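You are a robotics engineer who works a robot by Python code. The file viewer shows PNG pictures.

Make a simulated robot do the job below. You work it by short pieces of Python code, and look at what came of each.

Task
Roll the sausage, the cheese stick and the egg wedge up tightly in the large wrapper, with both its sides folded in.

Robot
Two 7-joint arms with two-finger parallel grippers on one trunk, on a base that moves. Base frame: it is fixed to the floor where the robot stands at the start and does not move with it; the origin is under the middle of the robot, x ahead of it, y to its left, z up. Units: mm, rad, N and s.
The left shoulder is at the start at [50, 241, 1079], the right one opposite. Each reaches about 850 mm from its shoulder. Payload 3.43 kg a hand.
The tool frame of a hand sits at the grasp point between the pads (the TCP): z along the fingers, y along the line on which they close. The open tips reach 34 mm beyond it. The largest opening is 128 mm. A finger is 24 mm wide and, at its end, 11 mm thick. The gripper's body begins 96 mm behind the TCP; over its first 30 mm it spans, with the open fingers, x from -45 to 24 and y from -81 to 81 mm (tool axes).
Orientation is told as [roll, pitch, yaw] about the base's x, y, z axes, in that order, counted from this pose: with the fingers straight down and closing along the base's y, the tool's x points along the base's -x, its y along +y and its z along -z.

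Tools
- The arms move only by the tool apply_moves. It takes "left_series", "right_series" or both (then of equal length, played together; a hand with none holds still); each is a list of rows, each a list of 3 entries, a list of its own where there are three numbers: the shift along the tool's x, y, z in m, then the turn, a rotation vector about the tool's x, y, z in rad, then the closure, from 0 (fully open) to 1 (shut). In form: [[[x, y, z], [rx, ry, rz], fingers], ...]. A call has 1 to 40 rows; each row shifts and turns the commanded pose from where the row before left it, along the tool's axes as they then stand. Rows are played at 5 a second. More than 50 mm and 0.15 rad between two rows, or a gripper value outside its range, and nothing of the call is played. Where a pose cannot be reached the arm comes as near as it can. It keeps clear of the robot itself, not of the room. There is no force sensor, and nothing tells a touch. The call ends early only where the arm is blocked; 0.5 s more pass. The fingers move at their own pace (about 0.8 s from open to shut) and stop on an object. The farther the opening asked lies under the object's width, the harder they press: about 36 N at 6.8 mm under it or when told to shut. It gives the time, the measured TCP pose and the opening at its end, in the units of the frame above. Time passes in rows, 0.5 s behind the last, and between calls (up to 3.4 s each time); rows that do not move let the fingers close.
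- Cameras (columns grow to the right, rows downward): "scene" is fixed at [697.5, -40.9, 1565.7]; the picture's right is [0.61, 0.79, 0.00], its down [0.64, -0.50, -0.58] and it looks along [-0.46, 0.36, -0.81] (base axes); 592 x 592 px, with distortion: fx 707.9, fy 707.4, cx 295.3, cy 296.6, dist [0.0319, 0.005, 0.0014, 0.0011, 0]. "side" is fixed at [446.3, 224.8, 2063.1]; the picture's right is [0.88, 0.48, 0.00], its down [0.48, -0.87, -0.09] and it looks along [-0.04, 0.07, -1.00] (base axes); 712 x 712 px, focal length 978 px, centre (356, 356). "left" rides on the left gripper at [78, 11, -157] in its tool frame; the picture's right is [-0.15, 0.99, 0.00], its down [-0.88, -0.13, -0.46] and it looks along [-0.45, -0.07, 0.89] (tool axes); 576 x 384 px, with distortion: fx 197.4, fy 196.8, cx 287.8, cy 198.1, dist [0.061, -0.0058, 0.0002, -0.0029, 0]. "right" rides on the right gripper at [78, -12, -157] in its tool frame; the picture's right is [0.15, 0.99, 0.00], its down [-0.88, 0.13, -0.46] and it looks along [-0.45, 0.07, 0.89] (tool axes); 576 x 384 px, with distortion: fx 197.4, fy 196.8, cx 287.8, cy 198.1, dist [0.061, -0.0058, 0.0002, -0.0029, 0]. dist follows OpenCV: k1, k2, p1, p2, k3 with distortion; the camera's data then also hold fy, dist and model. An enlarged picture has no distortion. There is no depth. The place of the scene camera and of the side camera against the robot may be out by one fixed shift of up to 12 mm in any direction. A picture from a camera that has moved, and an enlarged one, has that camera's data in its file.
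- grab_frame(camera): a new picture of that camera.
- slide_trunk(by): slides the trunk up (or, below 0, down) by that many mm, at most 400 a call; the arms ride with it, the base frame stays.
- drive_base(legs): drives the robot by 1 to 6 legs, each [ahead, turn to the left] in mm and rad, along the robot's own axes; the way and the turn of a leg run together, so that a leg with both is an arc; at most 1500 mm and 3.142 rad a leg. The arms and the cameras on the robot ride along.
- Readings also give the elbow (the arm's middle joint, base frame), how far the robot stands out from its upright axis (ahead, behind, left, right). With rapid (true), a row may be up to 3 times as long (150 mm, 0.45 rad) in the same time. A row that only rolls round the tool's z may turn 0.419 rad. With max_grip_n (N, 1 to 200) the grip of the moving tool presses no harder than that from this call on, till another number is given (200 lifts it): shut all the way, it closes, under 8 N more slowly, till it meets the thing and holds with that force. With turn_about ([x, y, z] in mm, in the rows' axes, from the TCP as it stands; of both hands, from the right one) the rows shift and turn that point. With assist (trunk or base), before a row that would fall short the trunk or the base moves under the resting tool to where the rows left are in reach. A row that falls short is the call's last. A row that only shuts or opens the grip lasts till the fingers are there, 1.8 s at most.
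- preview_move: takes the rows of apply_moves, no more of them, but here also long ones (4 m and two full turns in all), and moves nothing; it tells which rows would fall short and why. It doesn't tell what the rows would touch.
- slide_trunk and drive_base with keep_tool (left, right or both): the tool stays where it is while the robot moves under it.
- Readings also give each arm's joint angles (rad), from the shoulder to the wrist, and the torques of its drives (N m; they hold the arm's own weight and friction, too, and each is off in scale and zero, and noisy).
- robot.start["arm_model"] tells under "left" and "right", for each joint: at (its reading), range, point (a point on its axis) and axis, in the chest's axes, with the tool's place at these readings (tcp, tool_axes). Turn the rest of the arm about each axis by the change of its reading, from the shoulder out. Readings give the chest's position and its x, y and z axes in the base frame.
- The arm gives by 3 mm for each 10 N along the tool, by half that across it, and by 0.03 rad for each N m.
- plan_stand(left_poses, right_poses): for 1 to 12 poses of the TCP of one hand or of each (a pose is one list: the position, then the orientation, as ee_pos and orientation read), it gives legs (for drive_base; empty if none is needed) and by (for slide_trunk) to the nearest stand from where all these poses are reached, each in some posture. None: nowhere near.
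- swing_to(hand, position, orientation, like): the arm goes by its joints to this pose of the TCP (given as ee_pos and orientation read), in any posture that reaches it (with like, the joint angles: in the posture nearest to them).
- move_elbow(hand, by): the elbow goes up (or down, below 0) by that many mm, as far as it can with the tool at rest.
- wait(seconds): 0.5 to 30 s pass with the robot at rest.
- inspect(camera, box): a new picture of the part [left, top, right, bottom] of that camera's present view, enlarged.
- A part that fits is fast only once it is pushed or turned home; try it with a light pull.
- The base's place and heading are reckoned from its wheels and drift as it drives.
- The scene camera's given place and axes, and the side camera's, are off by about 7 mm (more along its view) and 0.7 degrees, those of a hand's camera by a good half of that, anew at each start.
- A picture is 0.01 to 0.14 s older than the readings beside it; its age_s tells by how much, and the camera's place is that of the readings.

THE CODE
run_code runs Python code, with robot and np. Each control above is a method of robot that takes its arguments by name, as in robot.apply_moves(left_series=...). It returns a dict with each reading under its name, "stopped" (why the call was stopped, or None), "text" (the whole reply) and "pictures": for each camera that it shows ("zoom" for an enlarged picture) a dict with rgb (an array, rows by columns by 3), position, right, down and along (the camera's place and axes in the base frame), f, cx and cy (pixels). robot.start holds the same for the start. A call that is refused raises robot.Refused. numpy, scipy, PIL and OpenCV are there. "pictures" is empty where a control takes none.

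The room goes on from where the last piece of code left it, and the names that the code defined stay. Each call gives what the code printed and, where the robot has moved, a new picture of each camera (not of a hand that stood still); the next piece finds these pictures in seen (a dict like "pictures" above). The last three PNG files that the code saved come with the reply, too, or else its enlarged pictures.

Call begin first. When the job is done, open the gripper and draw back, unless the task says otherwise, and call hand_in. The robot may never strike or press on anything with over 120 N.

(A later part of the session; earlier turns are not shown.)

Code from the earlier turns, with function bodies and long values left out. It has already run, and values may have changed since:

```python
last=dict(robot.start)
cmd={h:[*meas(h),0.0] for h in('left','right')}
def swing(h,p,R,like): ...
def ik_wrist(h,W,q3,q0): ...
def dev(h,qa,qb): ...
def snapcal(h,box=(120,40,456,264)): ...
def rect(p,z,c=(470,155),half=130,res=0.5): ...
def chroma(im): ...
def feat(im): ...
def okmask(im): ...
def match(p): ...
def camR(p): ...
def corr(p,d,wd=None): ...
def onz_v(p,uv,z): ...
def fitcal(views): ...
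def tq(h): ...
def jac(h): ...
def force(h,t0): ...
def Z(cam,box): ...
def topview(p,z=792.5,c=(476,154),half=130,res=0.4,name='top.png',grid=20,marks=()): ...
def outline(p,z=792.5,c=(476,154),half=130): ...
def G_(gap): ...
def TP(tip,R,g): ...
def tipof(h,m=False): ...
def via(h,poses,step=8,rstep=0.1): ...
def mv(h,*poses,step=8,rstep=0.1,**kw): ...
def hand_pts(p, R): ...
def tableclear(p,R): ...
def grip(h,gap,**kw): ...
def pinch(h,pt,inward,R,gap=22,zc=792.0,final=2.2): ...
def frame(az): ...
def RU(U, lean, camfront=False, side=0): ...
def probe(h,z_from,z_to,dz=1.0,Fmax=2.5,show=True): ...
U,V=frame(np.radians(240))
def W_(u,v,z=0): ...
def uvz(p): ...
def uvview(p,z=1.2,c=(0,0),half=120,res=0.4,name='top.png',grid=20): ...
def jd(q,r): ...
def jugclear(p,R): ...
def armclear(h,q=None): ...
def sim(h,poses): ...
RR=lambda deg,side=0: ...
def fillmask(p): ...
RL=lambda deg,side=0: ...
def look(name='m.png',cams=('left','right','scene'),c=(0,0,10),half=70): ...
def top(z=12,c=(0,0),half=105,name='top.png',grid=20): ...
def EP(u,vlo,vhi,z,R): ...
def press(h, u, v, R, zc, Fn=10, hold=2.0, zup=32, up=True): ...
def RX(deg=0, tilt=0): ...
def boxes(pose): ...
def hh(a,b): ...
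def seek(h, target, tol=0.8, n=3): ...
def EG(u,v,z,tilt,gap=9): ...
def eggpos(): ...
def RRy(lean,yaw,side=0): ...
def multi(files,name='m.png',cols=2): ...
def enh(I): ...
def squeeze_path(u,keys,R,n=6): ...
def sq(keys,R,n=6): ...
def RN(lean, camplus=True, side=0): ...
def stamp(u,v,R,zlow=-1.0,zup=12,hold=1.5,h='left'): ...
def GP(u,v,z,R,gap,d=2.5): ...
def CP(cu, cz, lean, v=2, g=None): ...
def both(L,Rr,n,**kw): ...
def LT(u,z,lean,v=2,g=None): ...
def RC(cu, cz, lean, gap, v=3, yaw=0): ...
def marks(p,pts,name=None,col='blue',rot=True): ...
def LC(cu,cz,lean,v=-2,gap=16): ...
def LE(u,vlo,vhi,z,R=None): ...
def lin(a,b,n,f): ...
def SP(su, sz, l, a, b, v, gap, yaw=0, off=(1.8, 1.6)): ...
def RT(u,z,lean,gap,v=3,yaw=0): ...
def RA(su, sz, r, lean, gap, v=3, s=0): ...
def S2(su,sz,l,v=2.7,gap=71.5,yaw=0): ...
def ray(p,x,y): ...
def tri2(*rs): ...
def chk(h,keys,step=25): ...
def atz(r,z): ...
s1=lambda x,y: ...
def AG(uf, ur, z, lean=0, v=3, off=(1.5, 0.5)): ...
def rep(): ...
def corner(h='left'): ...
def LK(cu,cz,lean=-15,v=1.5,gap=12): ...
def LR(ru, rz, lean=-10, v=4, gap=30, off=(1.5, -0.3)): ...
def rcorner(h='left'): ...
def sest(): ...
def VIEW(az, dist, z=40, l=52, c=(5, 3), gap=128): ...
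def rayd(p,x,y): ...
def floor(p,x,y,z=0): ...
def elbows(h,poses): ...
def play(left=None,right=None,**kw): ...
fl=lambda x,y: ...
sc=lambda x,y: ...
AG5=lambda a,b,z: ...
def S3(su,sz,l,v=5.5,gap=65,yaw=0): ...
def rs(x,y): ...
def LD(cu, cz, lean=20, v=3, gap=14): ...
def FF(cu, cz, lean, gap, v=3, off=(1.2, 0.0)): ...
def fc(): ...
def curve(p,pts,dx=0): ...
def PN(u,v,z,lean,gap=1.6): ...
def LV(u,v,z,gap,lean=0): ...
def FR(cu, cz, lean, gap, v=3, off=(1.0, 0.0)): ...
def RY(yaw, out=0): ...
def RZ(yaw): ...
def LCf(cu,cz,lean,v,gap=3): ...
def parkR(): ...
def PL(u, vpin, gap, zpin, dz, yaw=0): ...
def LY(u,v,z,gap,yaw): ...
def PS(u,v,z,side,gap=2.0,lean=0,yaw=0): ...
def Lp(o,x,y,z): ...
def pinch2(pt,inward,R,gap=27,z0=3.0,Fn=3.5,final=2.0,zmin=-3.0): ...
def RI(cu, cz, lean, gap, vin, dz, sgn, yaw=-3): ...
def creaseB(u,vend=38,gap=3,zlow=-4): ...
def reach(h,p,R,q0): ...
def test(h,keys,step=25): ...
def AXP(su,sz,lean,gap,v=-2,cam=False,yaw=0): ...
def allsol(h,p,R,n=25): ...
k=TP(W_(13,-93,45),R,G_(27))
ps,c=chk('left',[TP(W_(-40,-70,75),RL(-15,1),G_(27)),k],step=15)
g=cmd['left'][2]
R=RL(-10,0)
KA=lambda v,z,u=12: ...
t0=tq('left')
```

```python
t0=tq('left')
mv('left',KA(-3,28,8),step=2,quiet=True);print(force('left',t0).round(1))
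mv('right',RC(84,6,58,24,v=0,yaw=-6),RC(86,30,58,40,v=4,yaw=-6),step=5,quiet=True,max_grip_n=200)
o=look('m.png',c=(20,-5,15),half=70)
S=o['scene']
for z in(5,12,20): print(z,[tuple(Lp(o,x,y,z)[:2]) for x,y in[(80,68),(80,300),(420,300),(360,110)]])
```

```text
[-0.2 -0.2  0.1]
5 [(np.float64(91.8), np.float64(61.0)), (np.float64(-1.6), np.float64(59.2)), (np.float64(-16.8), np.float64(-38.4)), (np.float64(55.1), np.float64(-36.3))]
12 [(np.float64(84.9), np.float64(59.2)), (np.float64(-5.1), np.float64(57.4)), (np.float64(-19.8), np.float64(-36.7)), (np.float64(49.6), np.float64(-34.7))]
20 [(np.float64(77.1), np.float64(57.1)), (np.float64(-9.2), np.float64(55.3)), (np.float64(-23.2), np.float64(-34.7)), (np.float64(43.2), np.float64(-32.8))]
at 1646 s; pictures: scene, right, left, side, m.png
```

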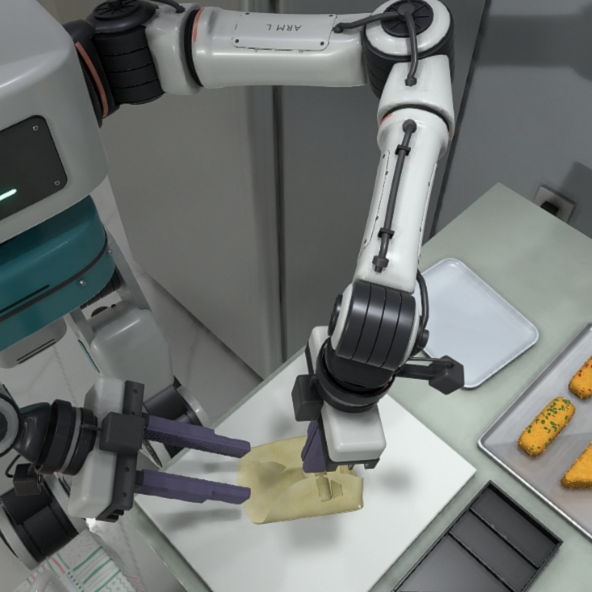

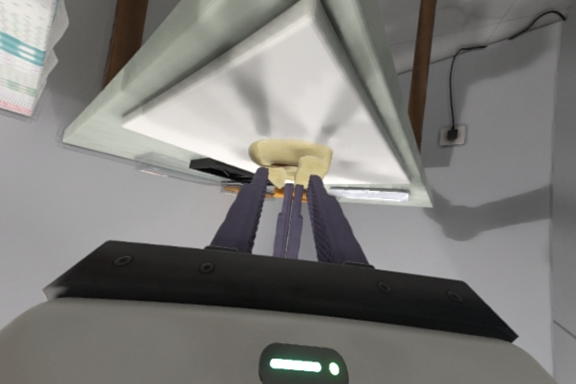

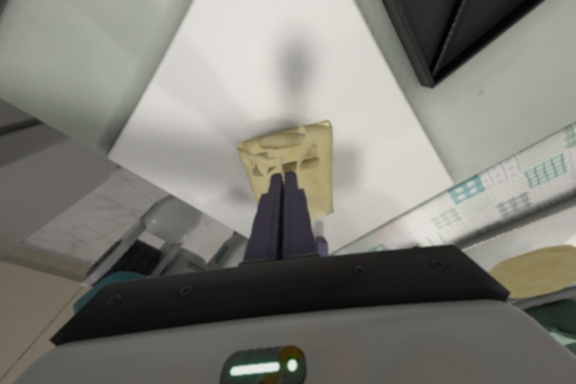

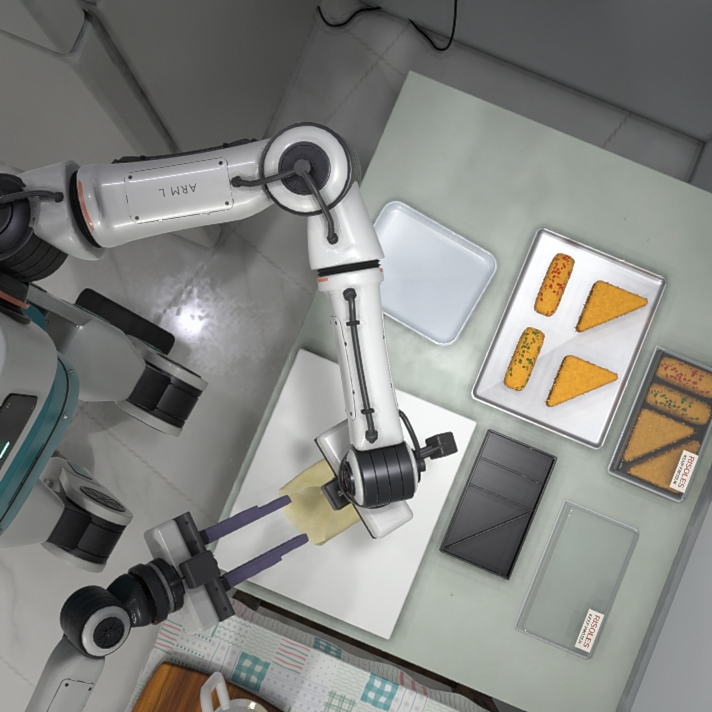

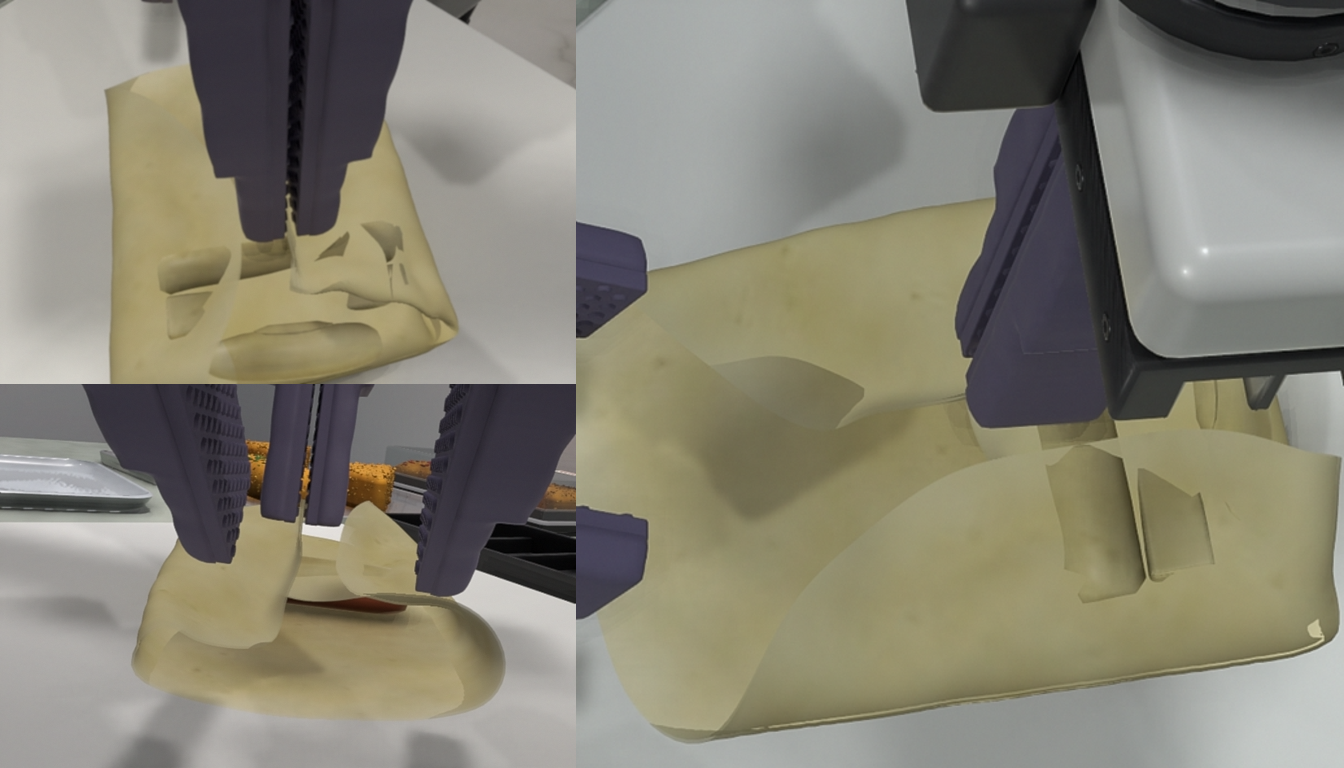

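```python
ps,c=chk('right',[RC(43,30,58,38,v=5,yaw=-6),RC(42,5,58,38,v=5,yaw=-6)],step=6);print(c)
mv('right',RC(43,30,58,38,v=5,yaw=-6),step=8,quiet=True)
mv('right',RC(42,10,58,38,v=5,yaw=-6),step=4,quiet=True)
t0=tq('right')
for z in(6,4,2.8):
    mv('right',RC(42,z,58,38,v=5,yaw=-6),step=2,quiet=True)
    f=force('right',t0);print(z,(uvz(tipof('right',True))-uvz(tipof('right'))).round(1),f.round(1))
o=look('m.png',c=(15,-5,15),half=70)
```

```text
(51, 7, 27, 18)
6 [2.7 0.8 2.5] [ 0.2  0.6 -0.3]
4 [ 2.3 -0.2  2.8] [-0.1  0.7 -0.1]
2.8 [2.2 0.7 2.2] [-0.   0.6 -0.4]
at 1651 s; pictures: scene, right, side, m.png
```

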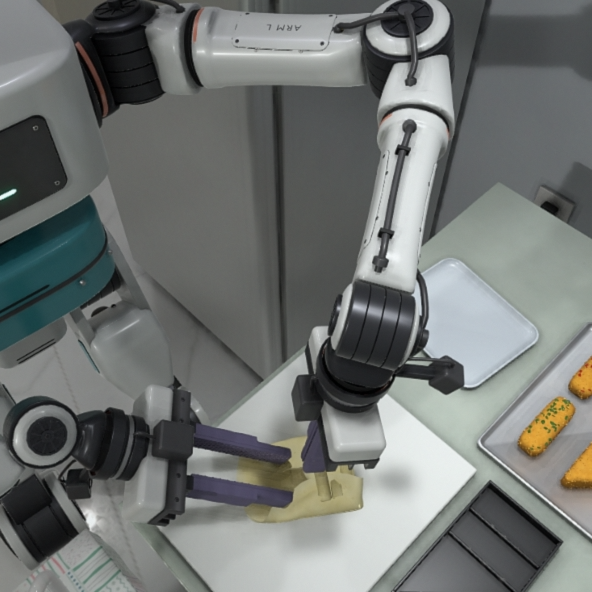

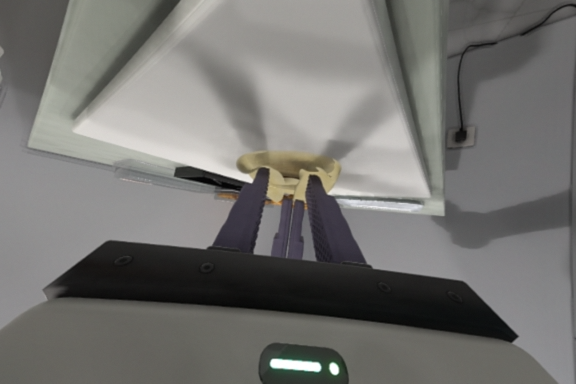

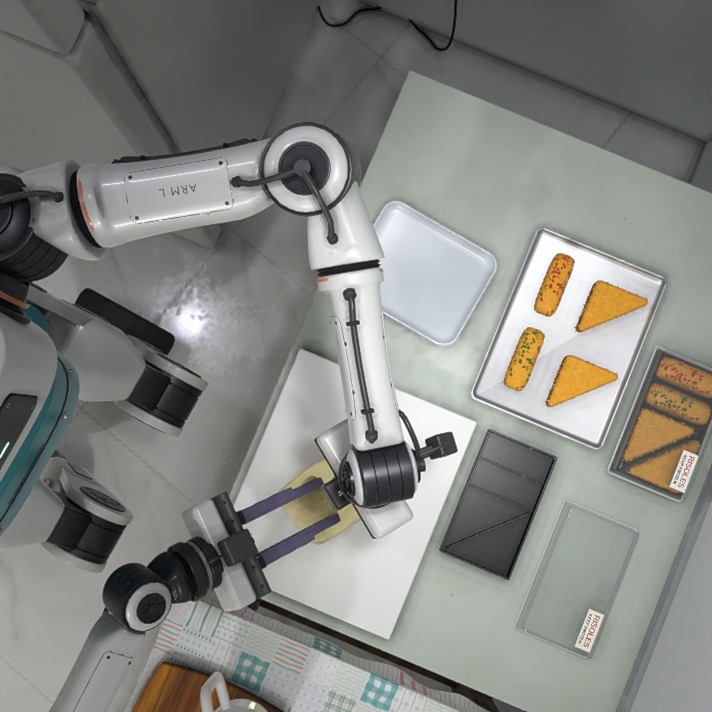

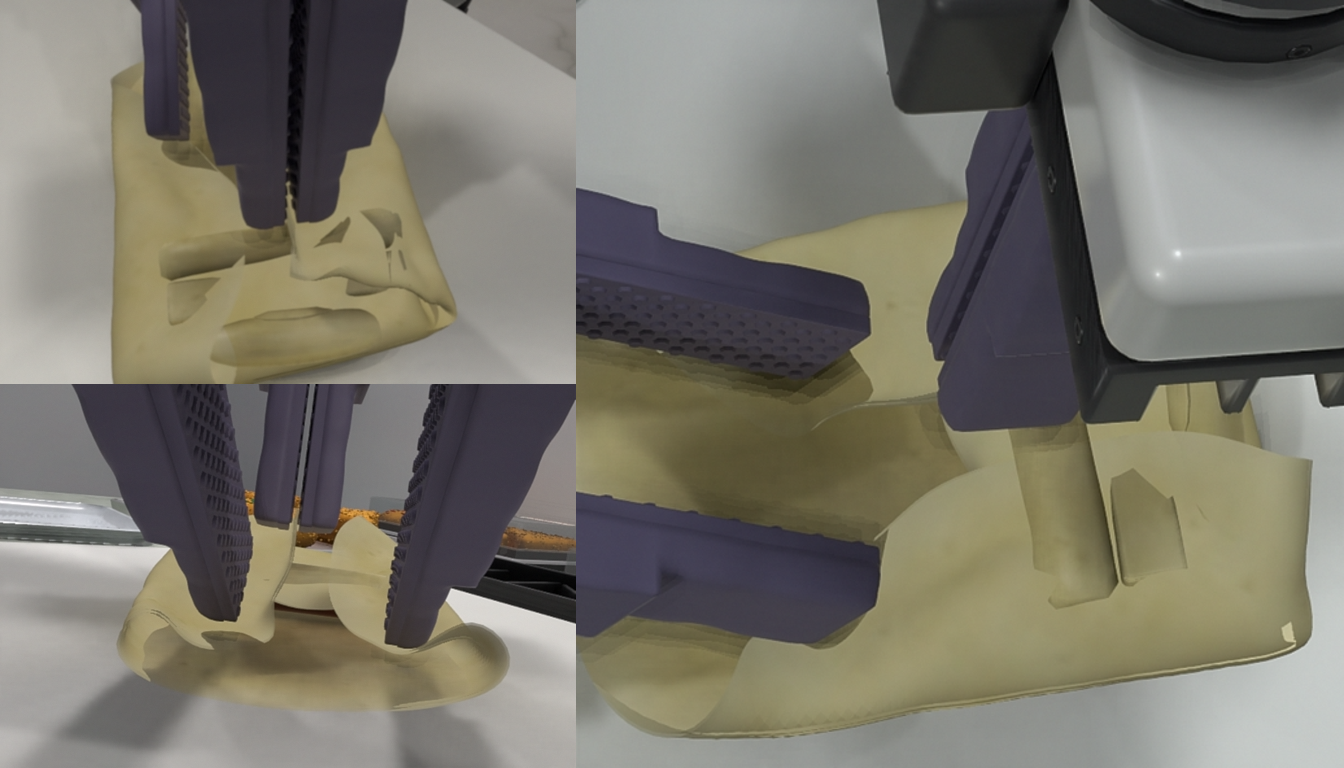

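```python
R=RL(-10,0)
mv('left',TP(W_(8,0,29),R,G_(9)),step=2,quiet=True);grip('left',9)
mv('left',TP(W_(6,4,34),R,G_(9)),TP(W_(4,10,42),R,G_(9)),TP(W_(0,10,55),R,G_(9)),step=3,quiet=True)
ps,c=chk('left',[PS(-75,0,70,0,30,-35)],step=12);print(c);play(left=ps,quiet=True)
o=look('m.png',c=(5,0,15),half=70)
_=top(z=14,c=(15,0),half=90,name='top.png',grid=20)
```

```text
left gap 9.3
(312, 45, 227, 152)
at 1657 s; pictures: scene, left, side, m.png, top.png
```

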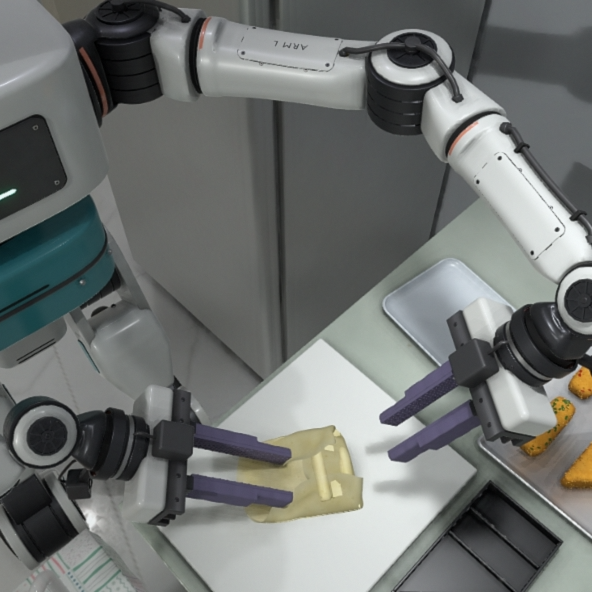

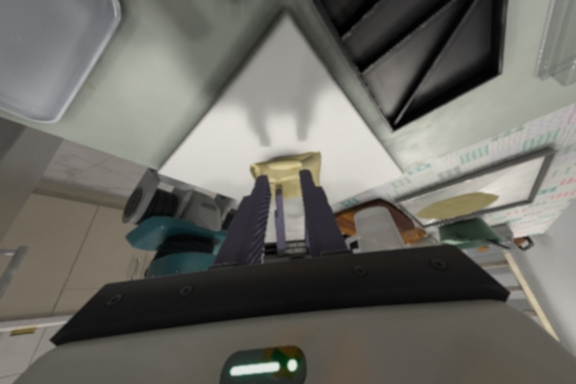

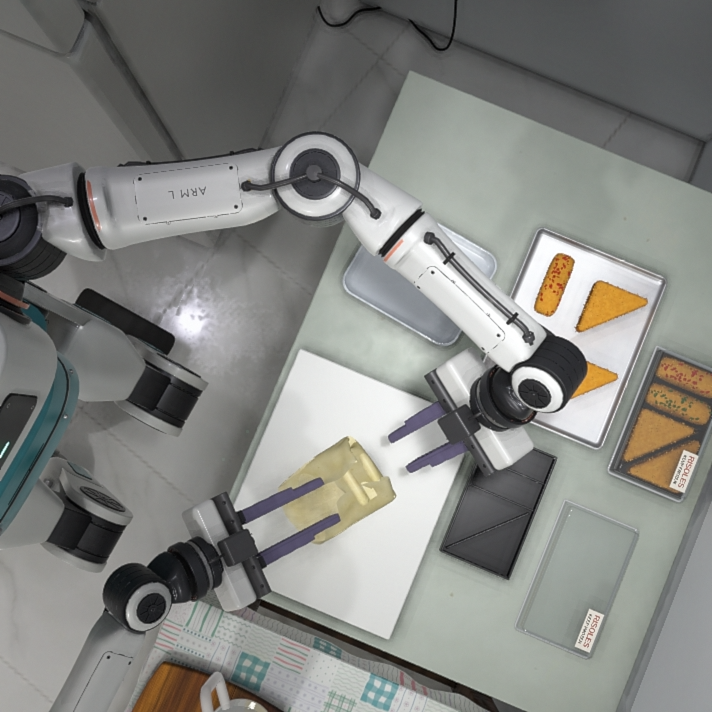

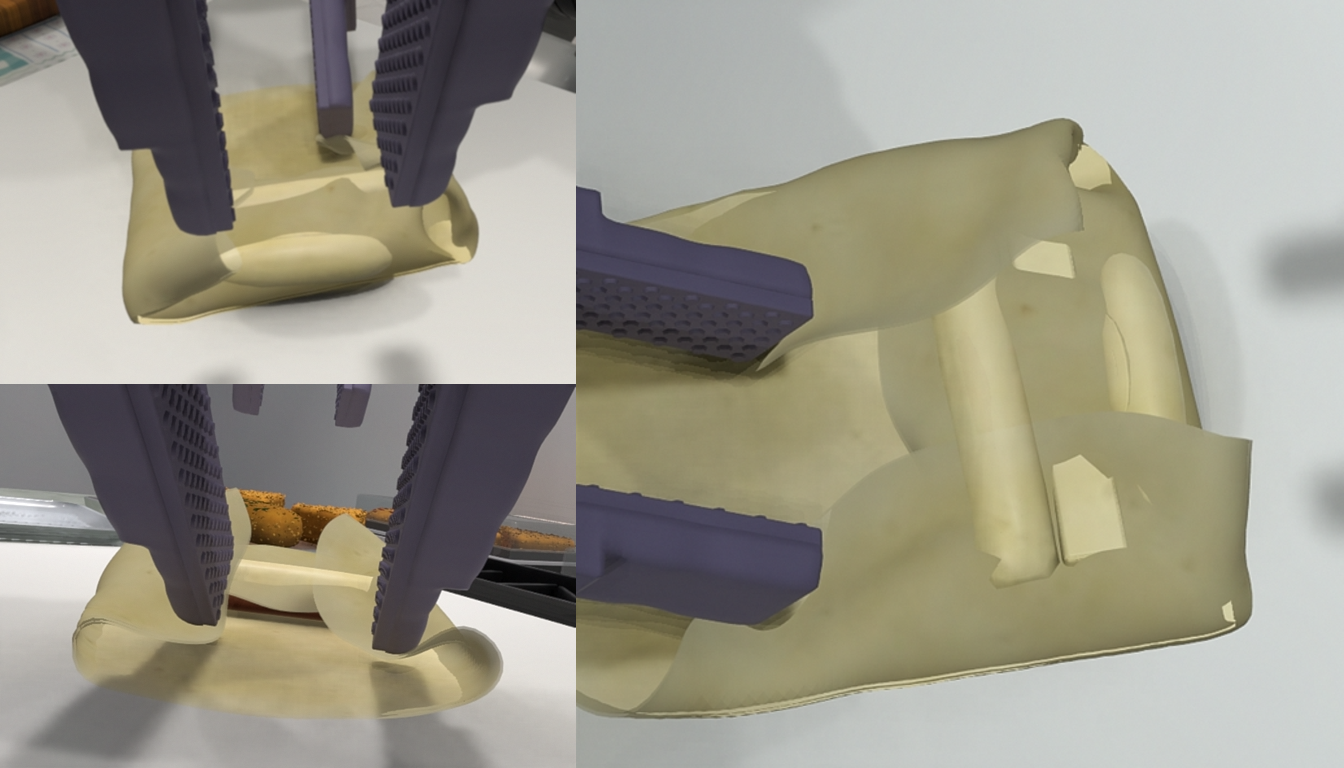

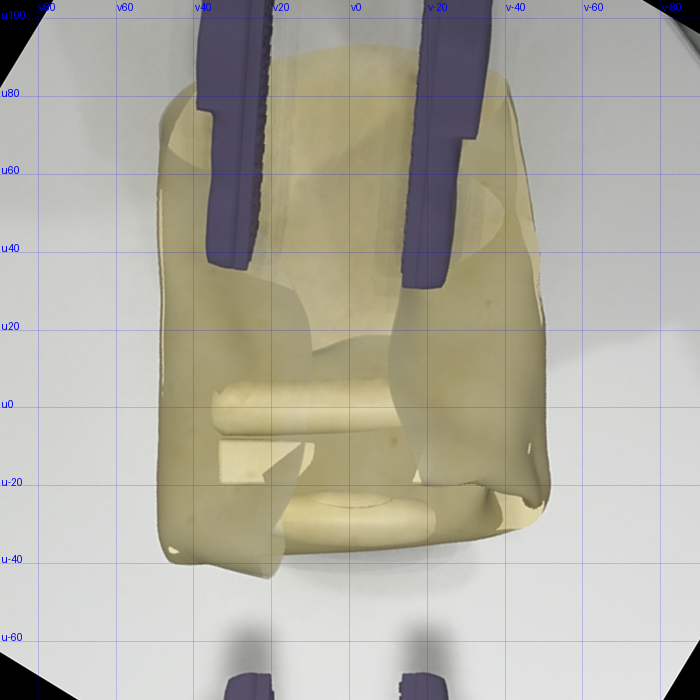

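```python
ps,c=chk('left',[PS(-30,0,60,0,44,-20),PS(-9,0,50,0,44,-12)],step=10);print(c);play(left=ps,quiet=True)
t0=tq('left')
mv('left',PS(-8,0,32,0,44,-12),PS(-8,0,23.5,0,44,-12),step=3,quiet=True);print(uvz(tipof('left',True)).round(1),force('left',t0).round(1))
o=look('m0.png',c=(5,0,15),half=70)
play(left=[PS(-8,0,23.5,0,g,-12) for g in(40,36,32,28,24,24,24)],quiet=True);print(uvz(tipof('left',True)).round(1),force('left',t0).round(1),last['left_finger_gap'])
o=look('m.png',c=(5,0,15),half=70)
```

```text
(307, 38, 225, 158)
[-9.5  1.2 25. ] [ 0.  -0.4 -0.9]
[-9.4  1.7 24.9] [-0.2 -1.  -0.4] 23.6
at 1664 s; pictures: scene, left, side, m0.png, m.png
```

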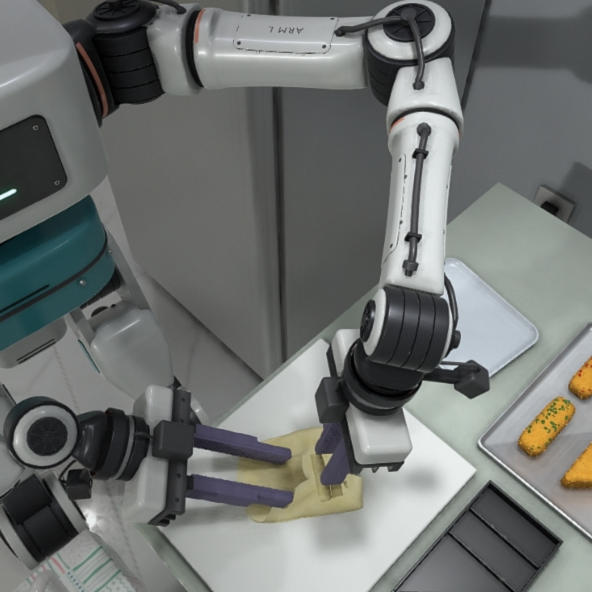

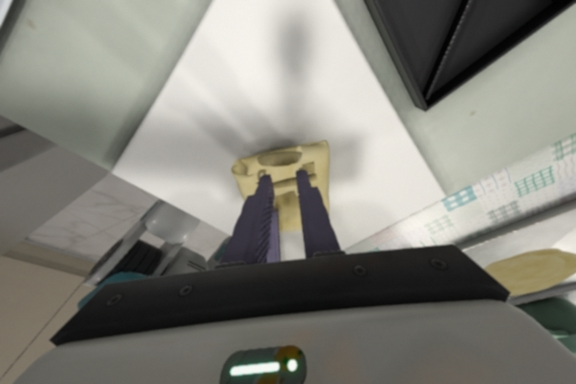

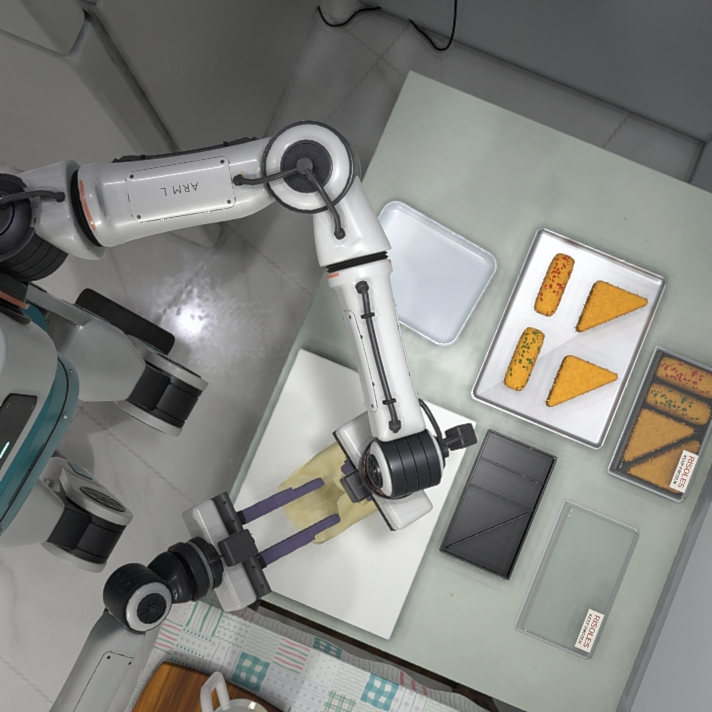

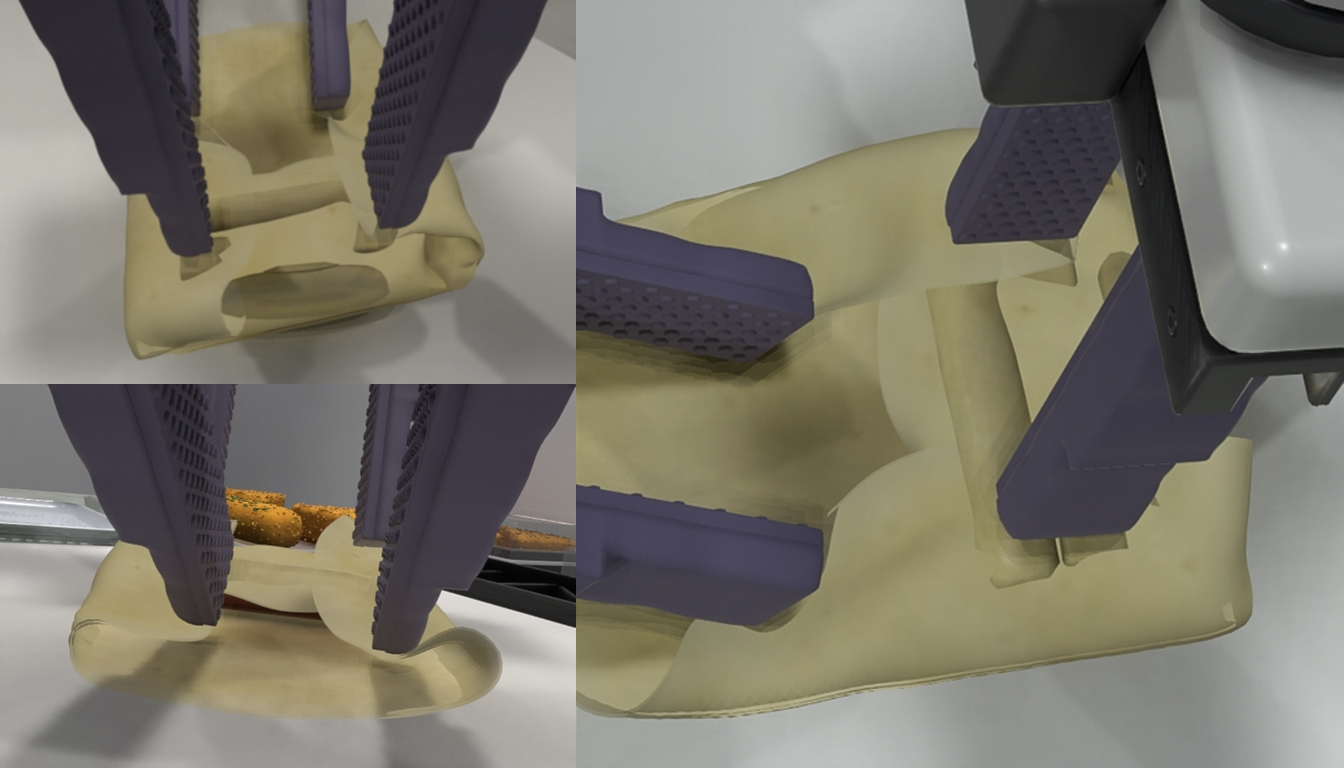

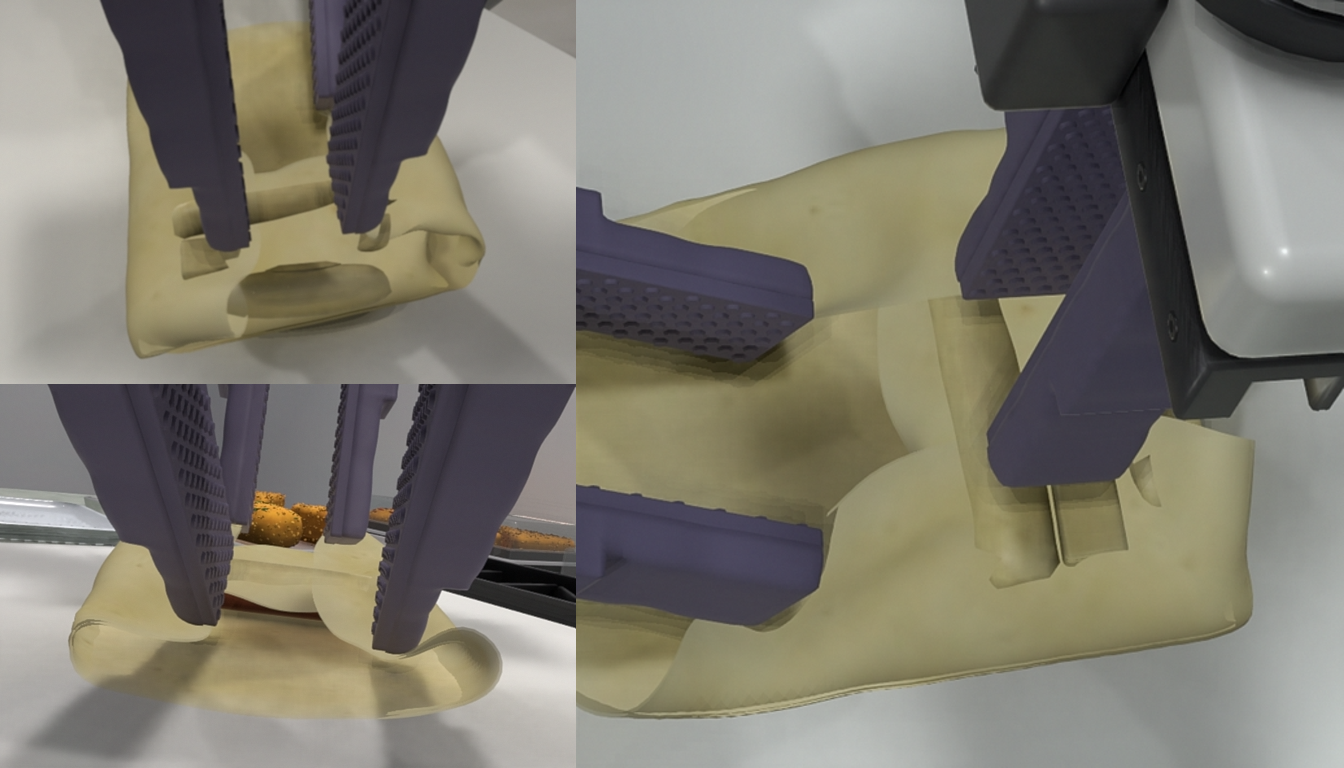

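```python
mv('left',PS(-6,0,30,0,24,-10),step=3,quiet=True);grip('left',47)
print(hh(PS(-5,0,20,0,47,-10),tuple(cmd['right'])))
mv('left',PS(-5,0,24,0,47,-10),step=3,quiet=True)
t0=tq('left');z=22
while z>=16:
    mv('left',PS(-5,0,z,0,47,-10),step=2,quiet=True);F=force('left',t0);print(z,uvz(tipof('left',True)).round(1),F.round(1))
    if F[2]<-2.2: break
    z-=1
zA=z
o=look('m.png',c=(5,0,15),half=70)
```

```text
left gap 46.7
19.392732989939244
22 [-5.9  1.1 23.1] [-0.9  1.3  0.8]
21 [-5.2  0.5 23.3] [-0.8  1.2  0.8]
20 [-6.8  1.8 21.7] [-0.9  0.8  0.7]
19 [-6.7  1.7 21.7] [-0.9  0.5  1.1]
18 [-6.1  0.6 20.3] [-0.4 -0.1  0.2]
17 [-4.9  1.9 19.9] [-0.2 -0.5 -0.2]
16 [-6.2  0.6 18.6] [ 0.2 -0.4 -2.2]
at 1670 s; pictures: scene, left, side, m.png
```

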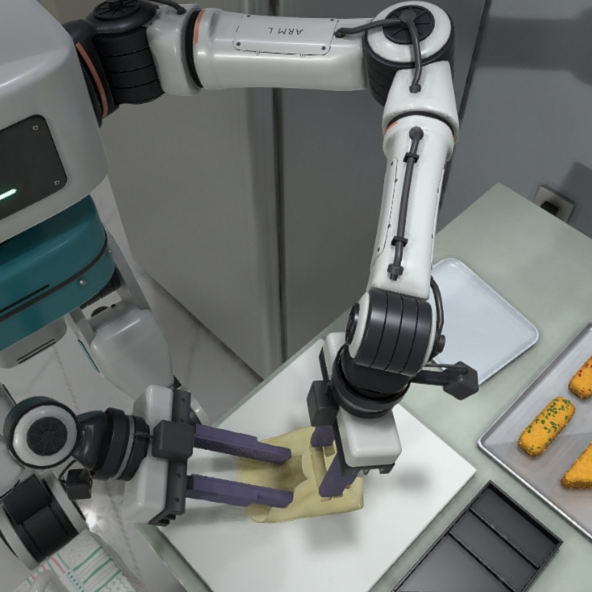

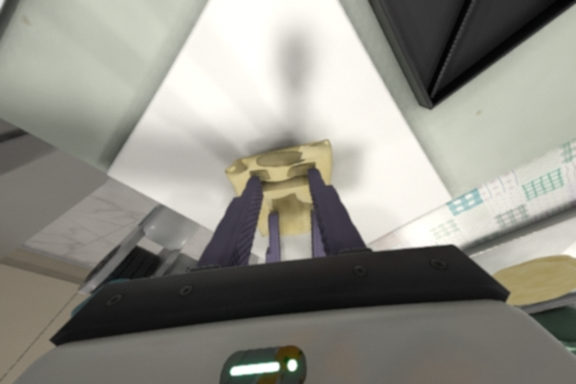

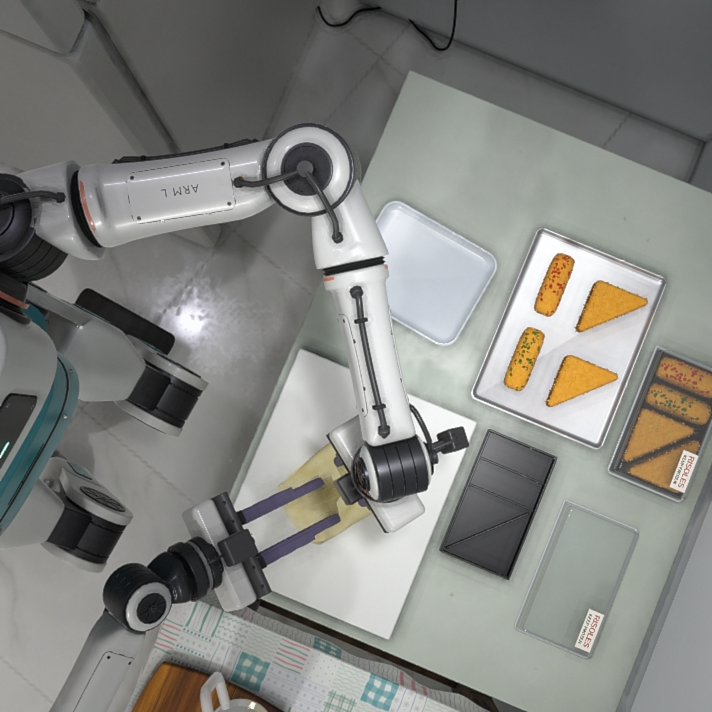

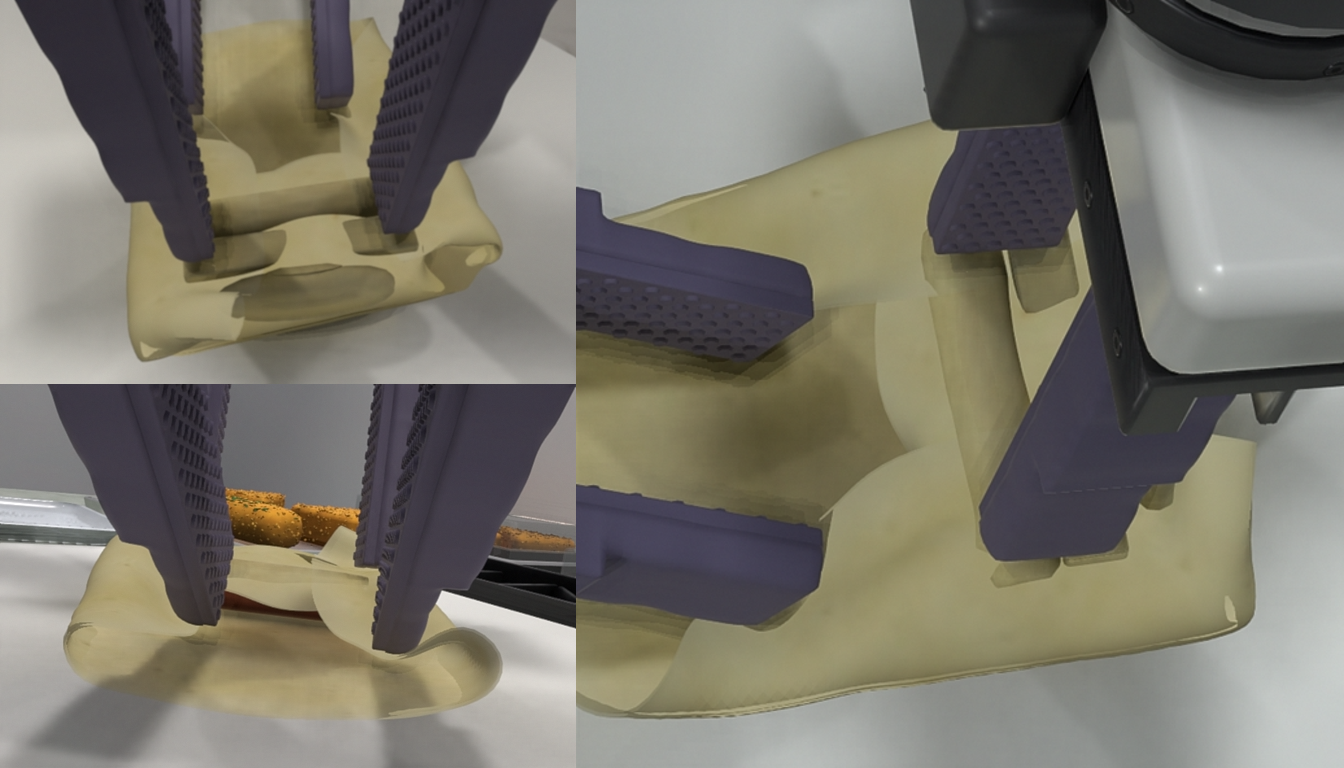

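```python
mv('right',RC(42,14,58,38,v=5,yaw=-6),step=3,quiet=True)
t0=tq('left')
play(left=[PS(-5,0,16,0,g,-10) for g in(43,39,35,31,27,27,27)],quiet=True);print(uvz(tipof('left',True)).round(1),force('left',t0).round(1),last['left_finger_gap'])
o=look('m.png',c=(5,0,15),half=70)
```

```text
[-6.2  0.9 18.5] [ 0.7 -0.3  0.1] 26.5
at 1678 s; pictures: scene, right, left, side, m.png
```

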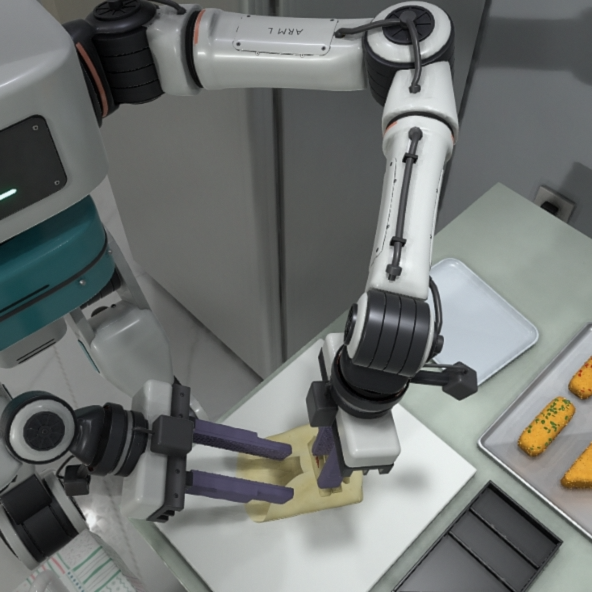

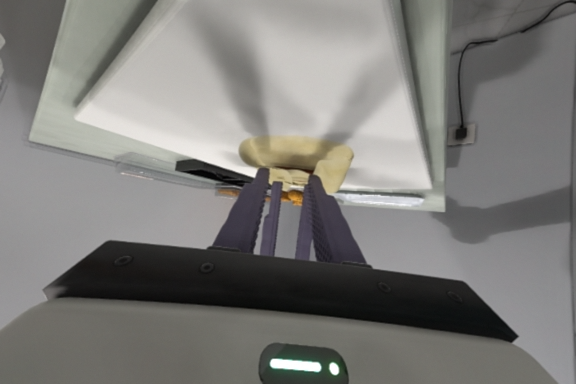

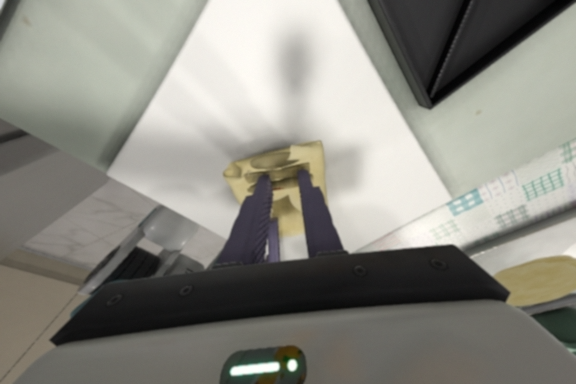

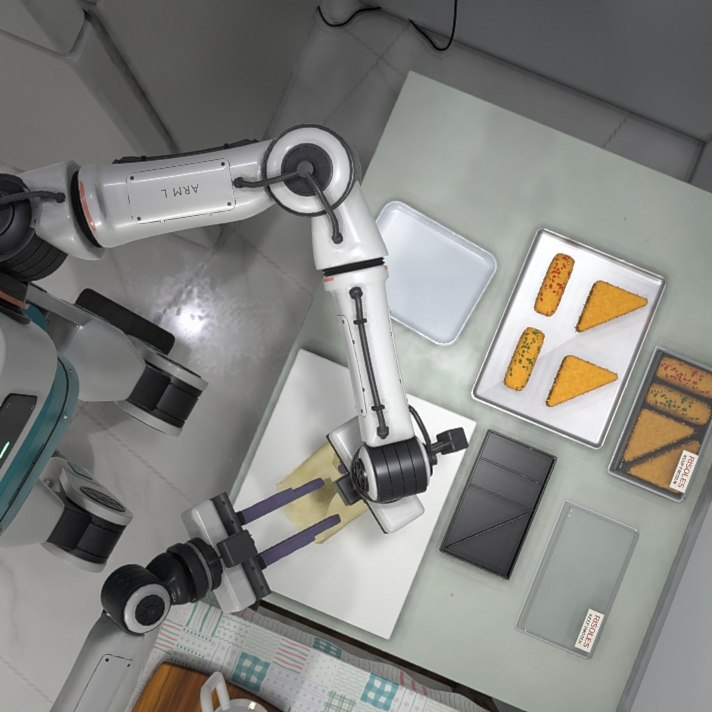

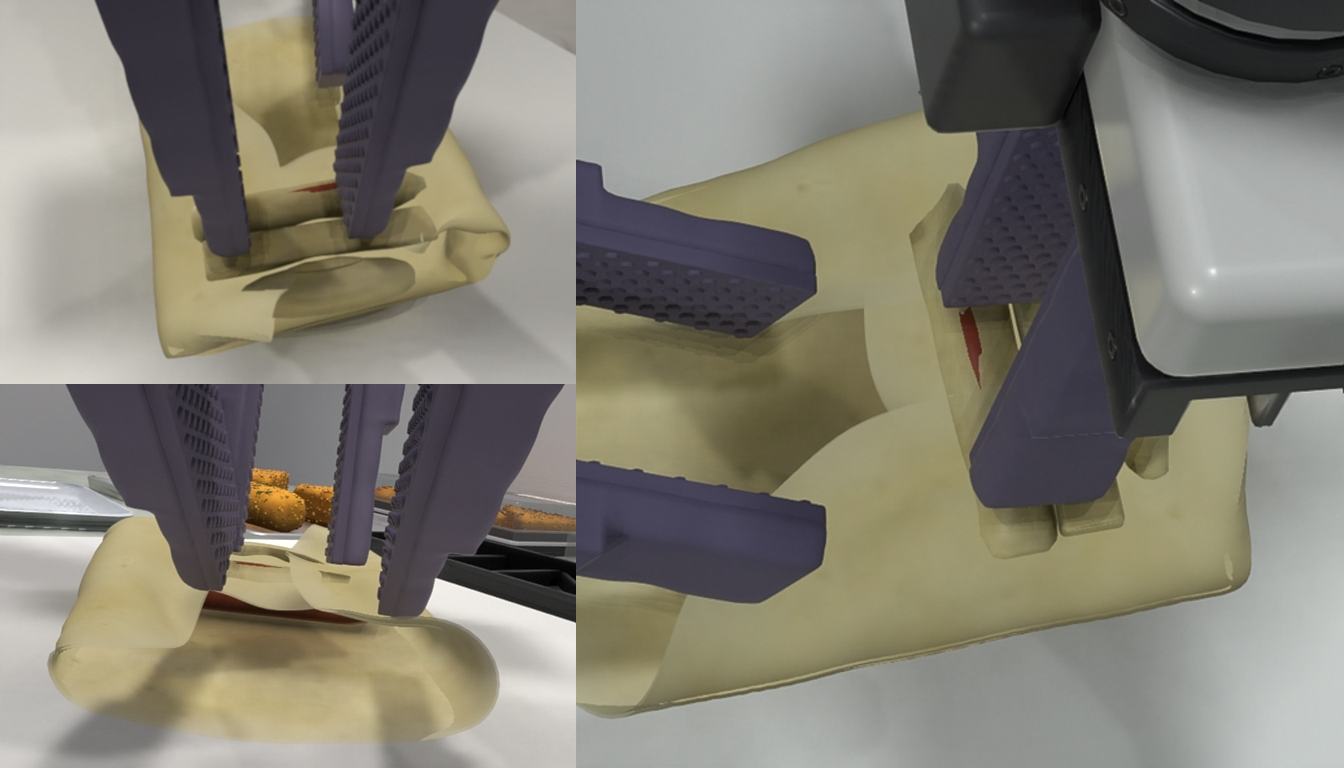

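```python
def Sp(o,x,y,z):
    S=o['scene'];k=S['rgb'].shape[1]/768
    return atz(ray(S,(x-576)*k,y*k),z)
def Rp(o,x,y,z):
    L=o['right'];fl=np.array(L['down'])[2]>0.25;y=y-384
    return atz(ray(L,575-x,383-y) if fl else ray(L,x,y),z)
f1=lambda a:tuple(round(float(x)) for x in a[:2])
print('B rim',[f1(Sp(o,x,y,14)) for x,y in[(885,412),(830,440),(780,490),(690,595)]])
print('A rim',[f1(Sp(o,x,y,14)) for x,y in[(863,310),(800,315),(740,338)]])
print('B fold',[f1(Sp(o,x,y,8)) for x,y in[(1240,588),(900,660),(640,712)]])
print('A fold',[f1(Sp(o,x,y,12)) for x,y in[(915,113),(780,155),(650,195)]])
print('sausage ends',[f1(Sp(o,x,y,15)) for x,y in[(1015,555),(945,190)]])
print('near rim',[f1(Sp(o,x,y,12)) for x,y in[(865,330),(885,410)]])
```

```text
B rim [(20, 2), (30, 6), (40, 14), (59, 31)]
A rim [(21, -18), (32, -19), (44, -16)]
B fold [(-39, 42), (24, 46), (70, 48)]
A fold [(5, -57), (31, -52), (57, -47)]
sausage ends [(1, 32), (2, -39)]
near rim [(21, -15), (19, 1)]
at 1678 s; pictures: none, as the robot has not moved
```

```python
ps,c=chk('right',[RC(42,22,58,33,v=-7,yaw=-6),RC(31,20,58,33,v=-7,yaw=-6),RC(30,4,58,33,v=-7,yaw=-6)],step=4);print(c)
play(right=ps,quiet=True)
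print(uvz(tipof('right',True))-uvz(tipof('right')))
o=look('m0.png',c=(5,-5,15),half=70)
mv('left',PS(-6,0,26,0,27,-10),PS(-12,0,50,0,27,-14),step=4,quiet=True)
ps,c=chk('left',[PS(-75,-4,70,0,50,-40)],step=12);print(c);play(left=ps,quiet=True)
o=look('m.png',c=(5,-5,15),half=70)
_=top(z=14,c=(15,0),half=90,name='top.png',grid=20)
```

```text
(53, 10, 47, 17)
[1.7788829  1.29241716 1.55591202]
(339, 40, 253, 136)
at 1685 s; pictures: scene, right, left, side, m0.png, m.png, top.png
```

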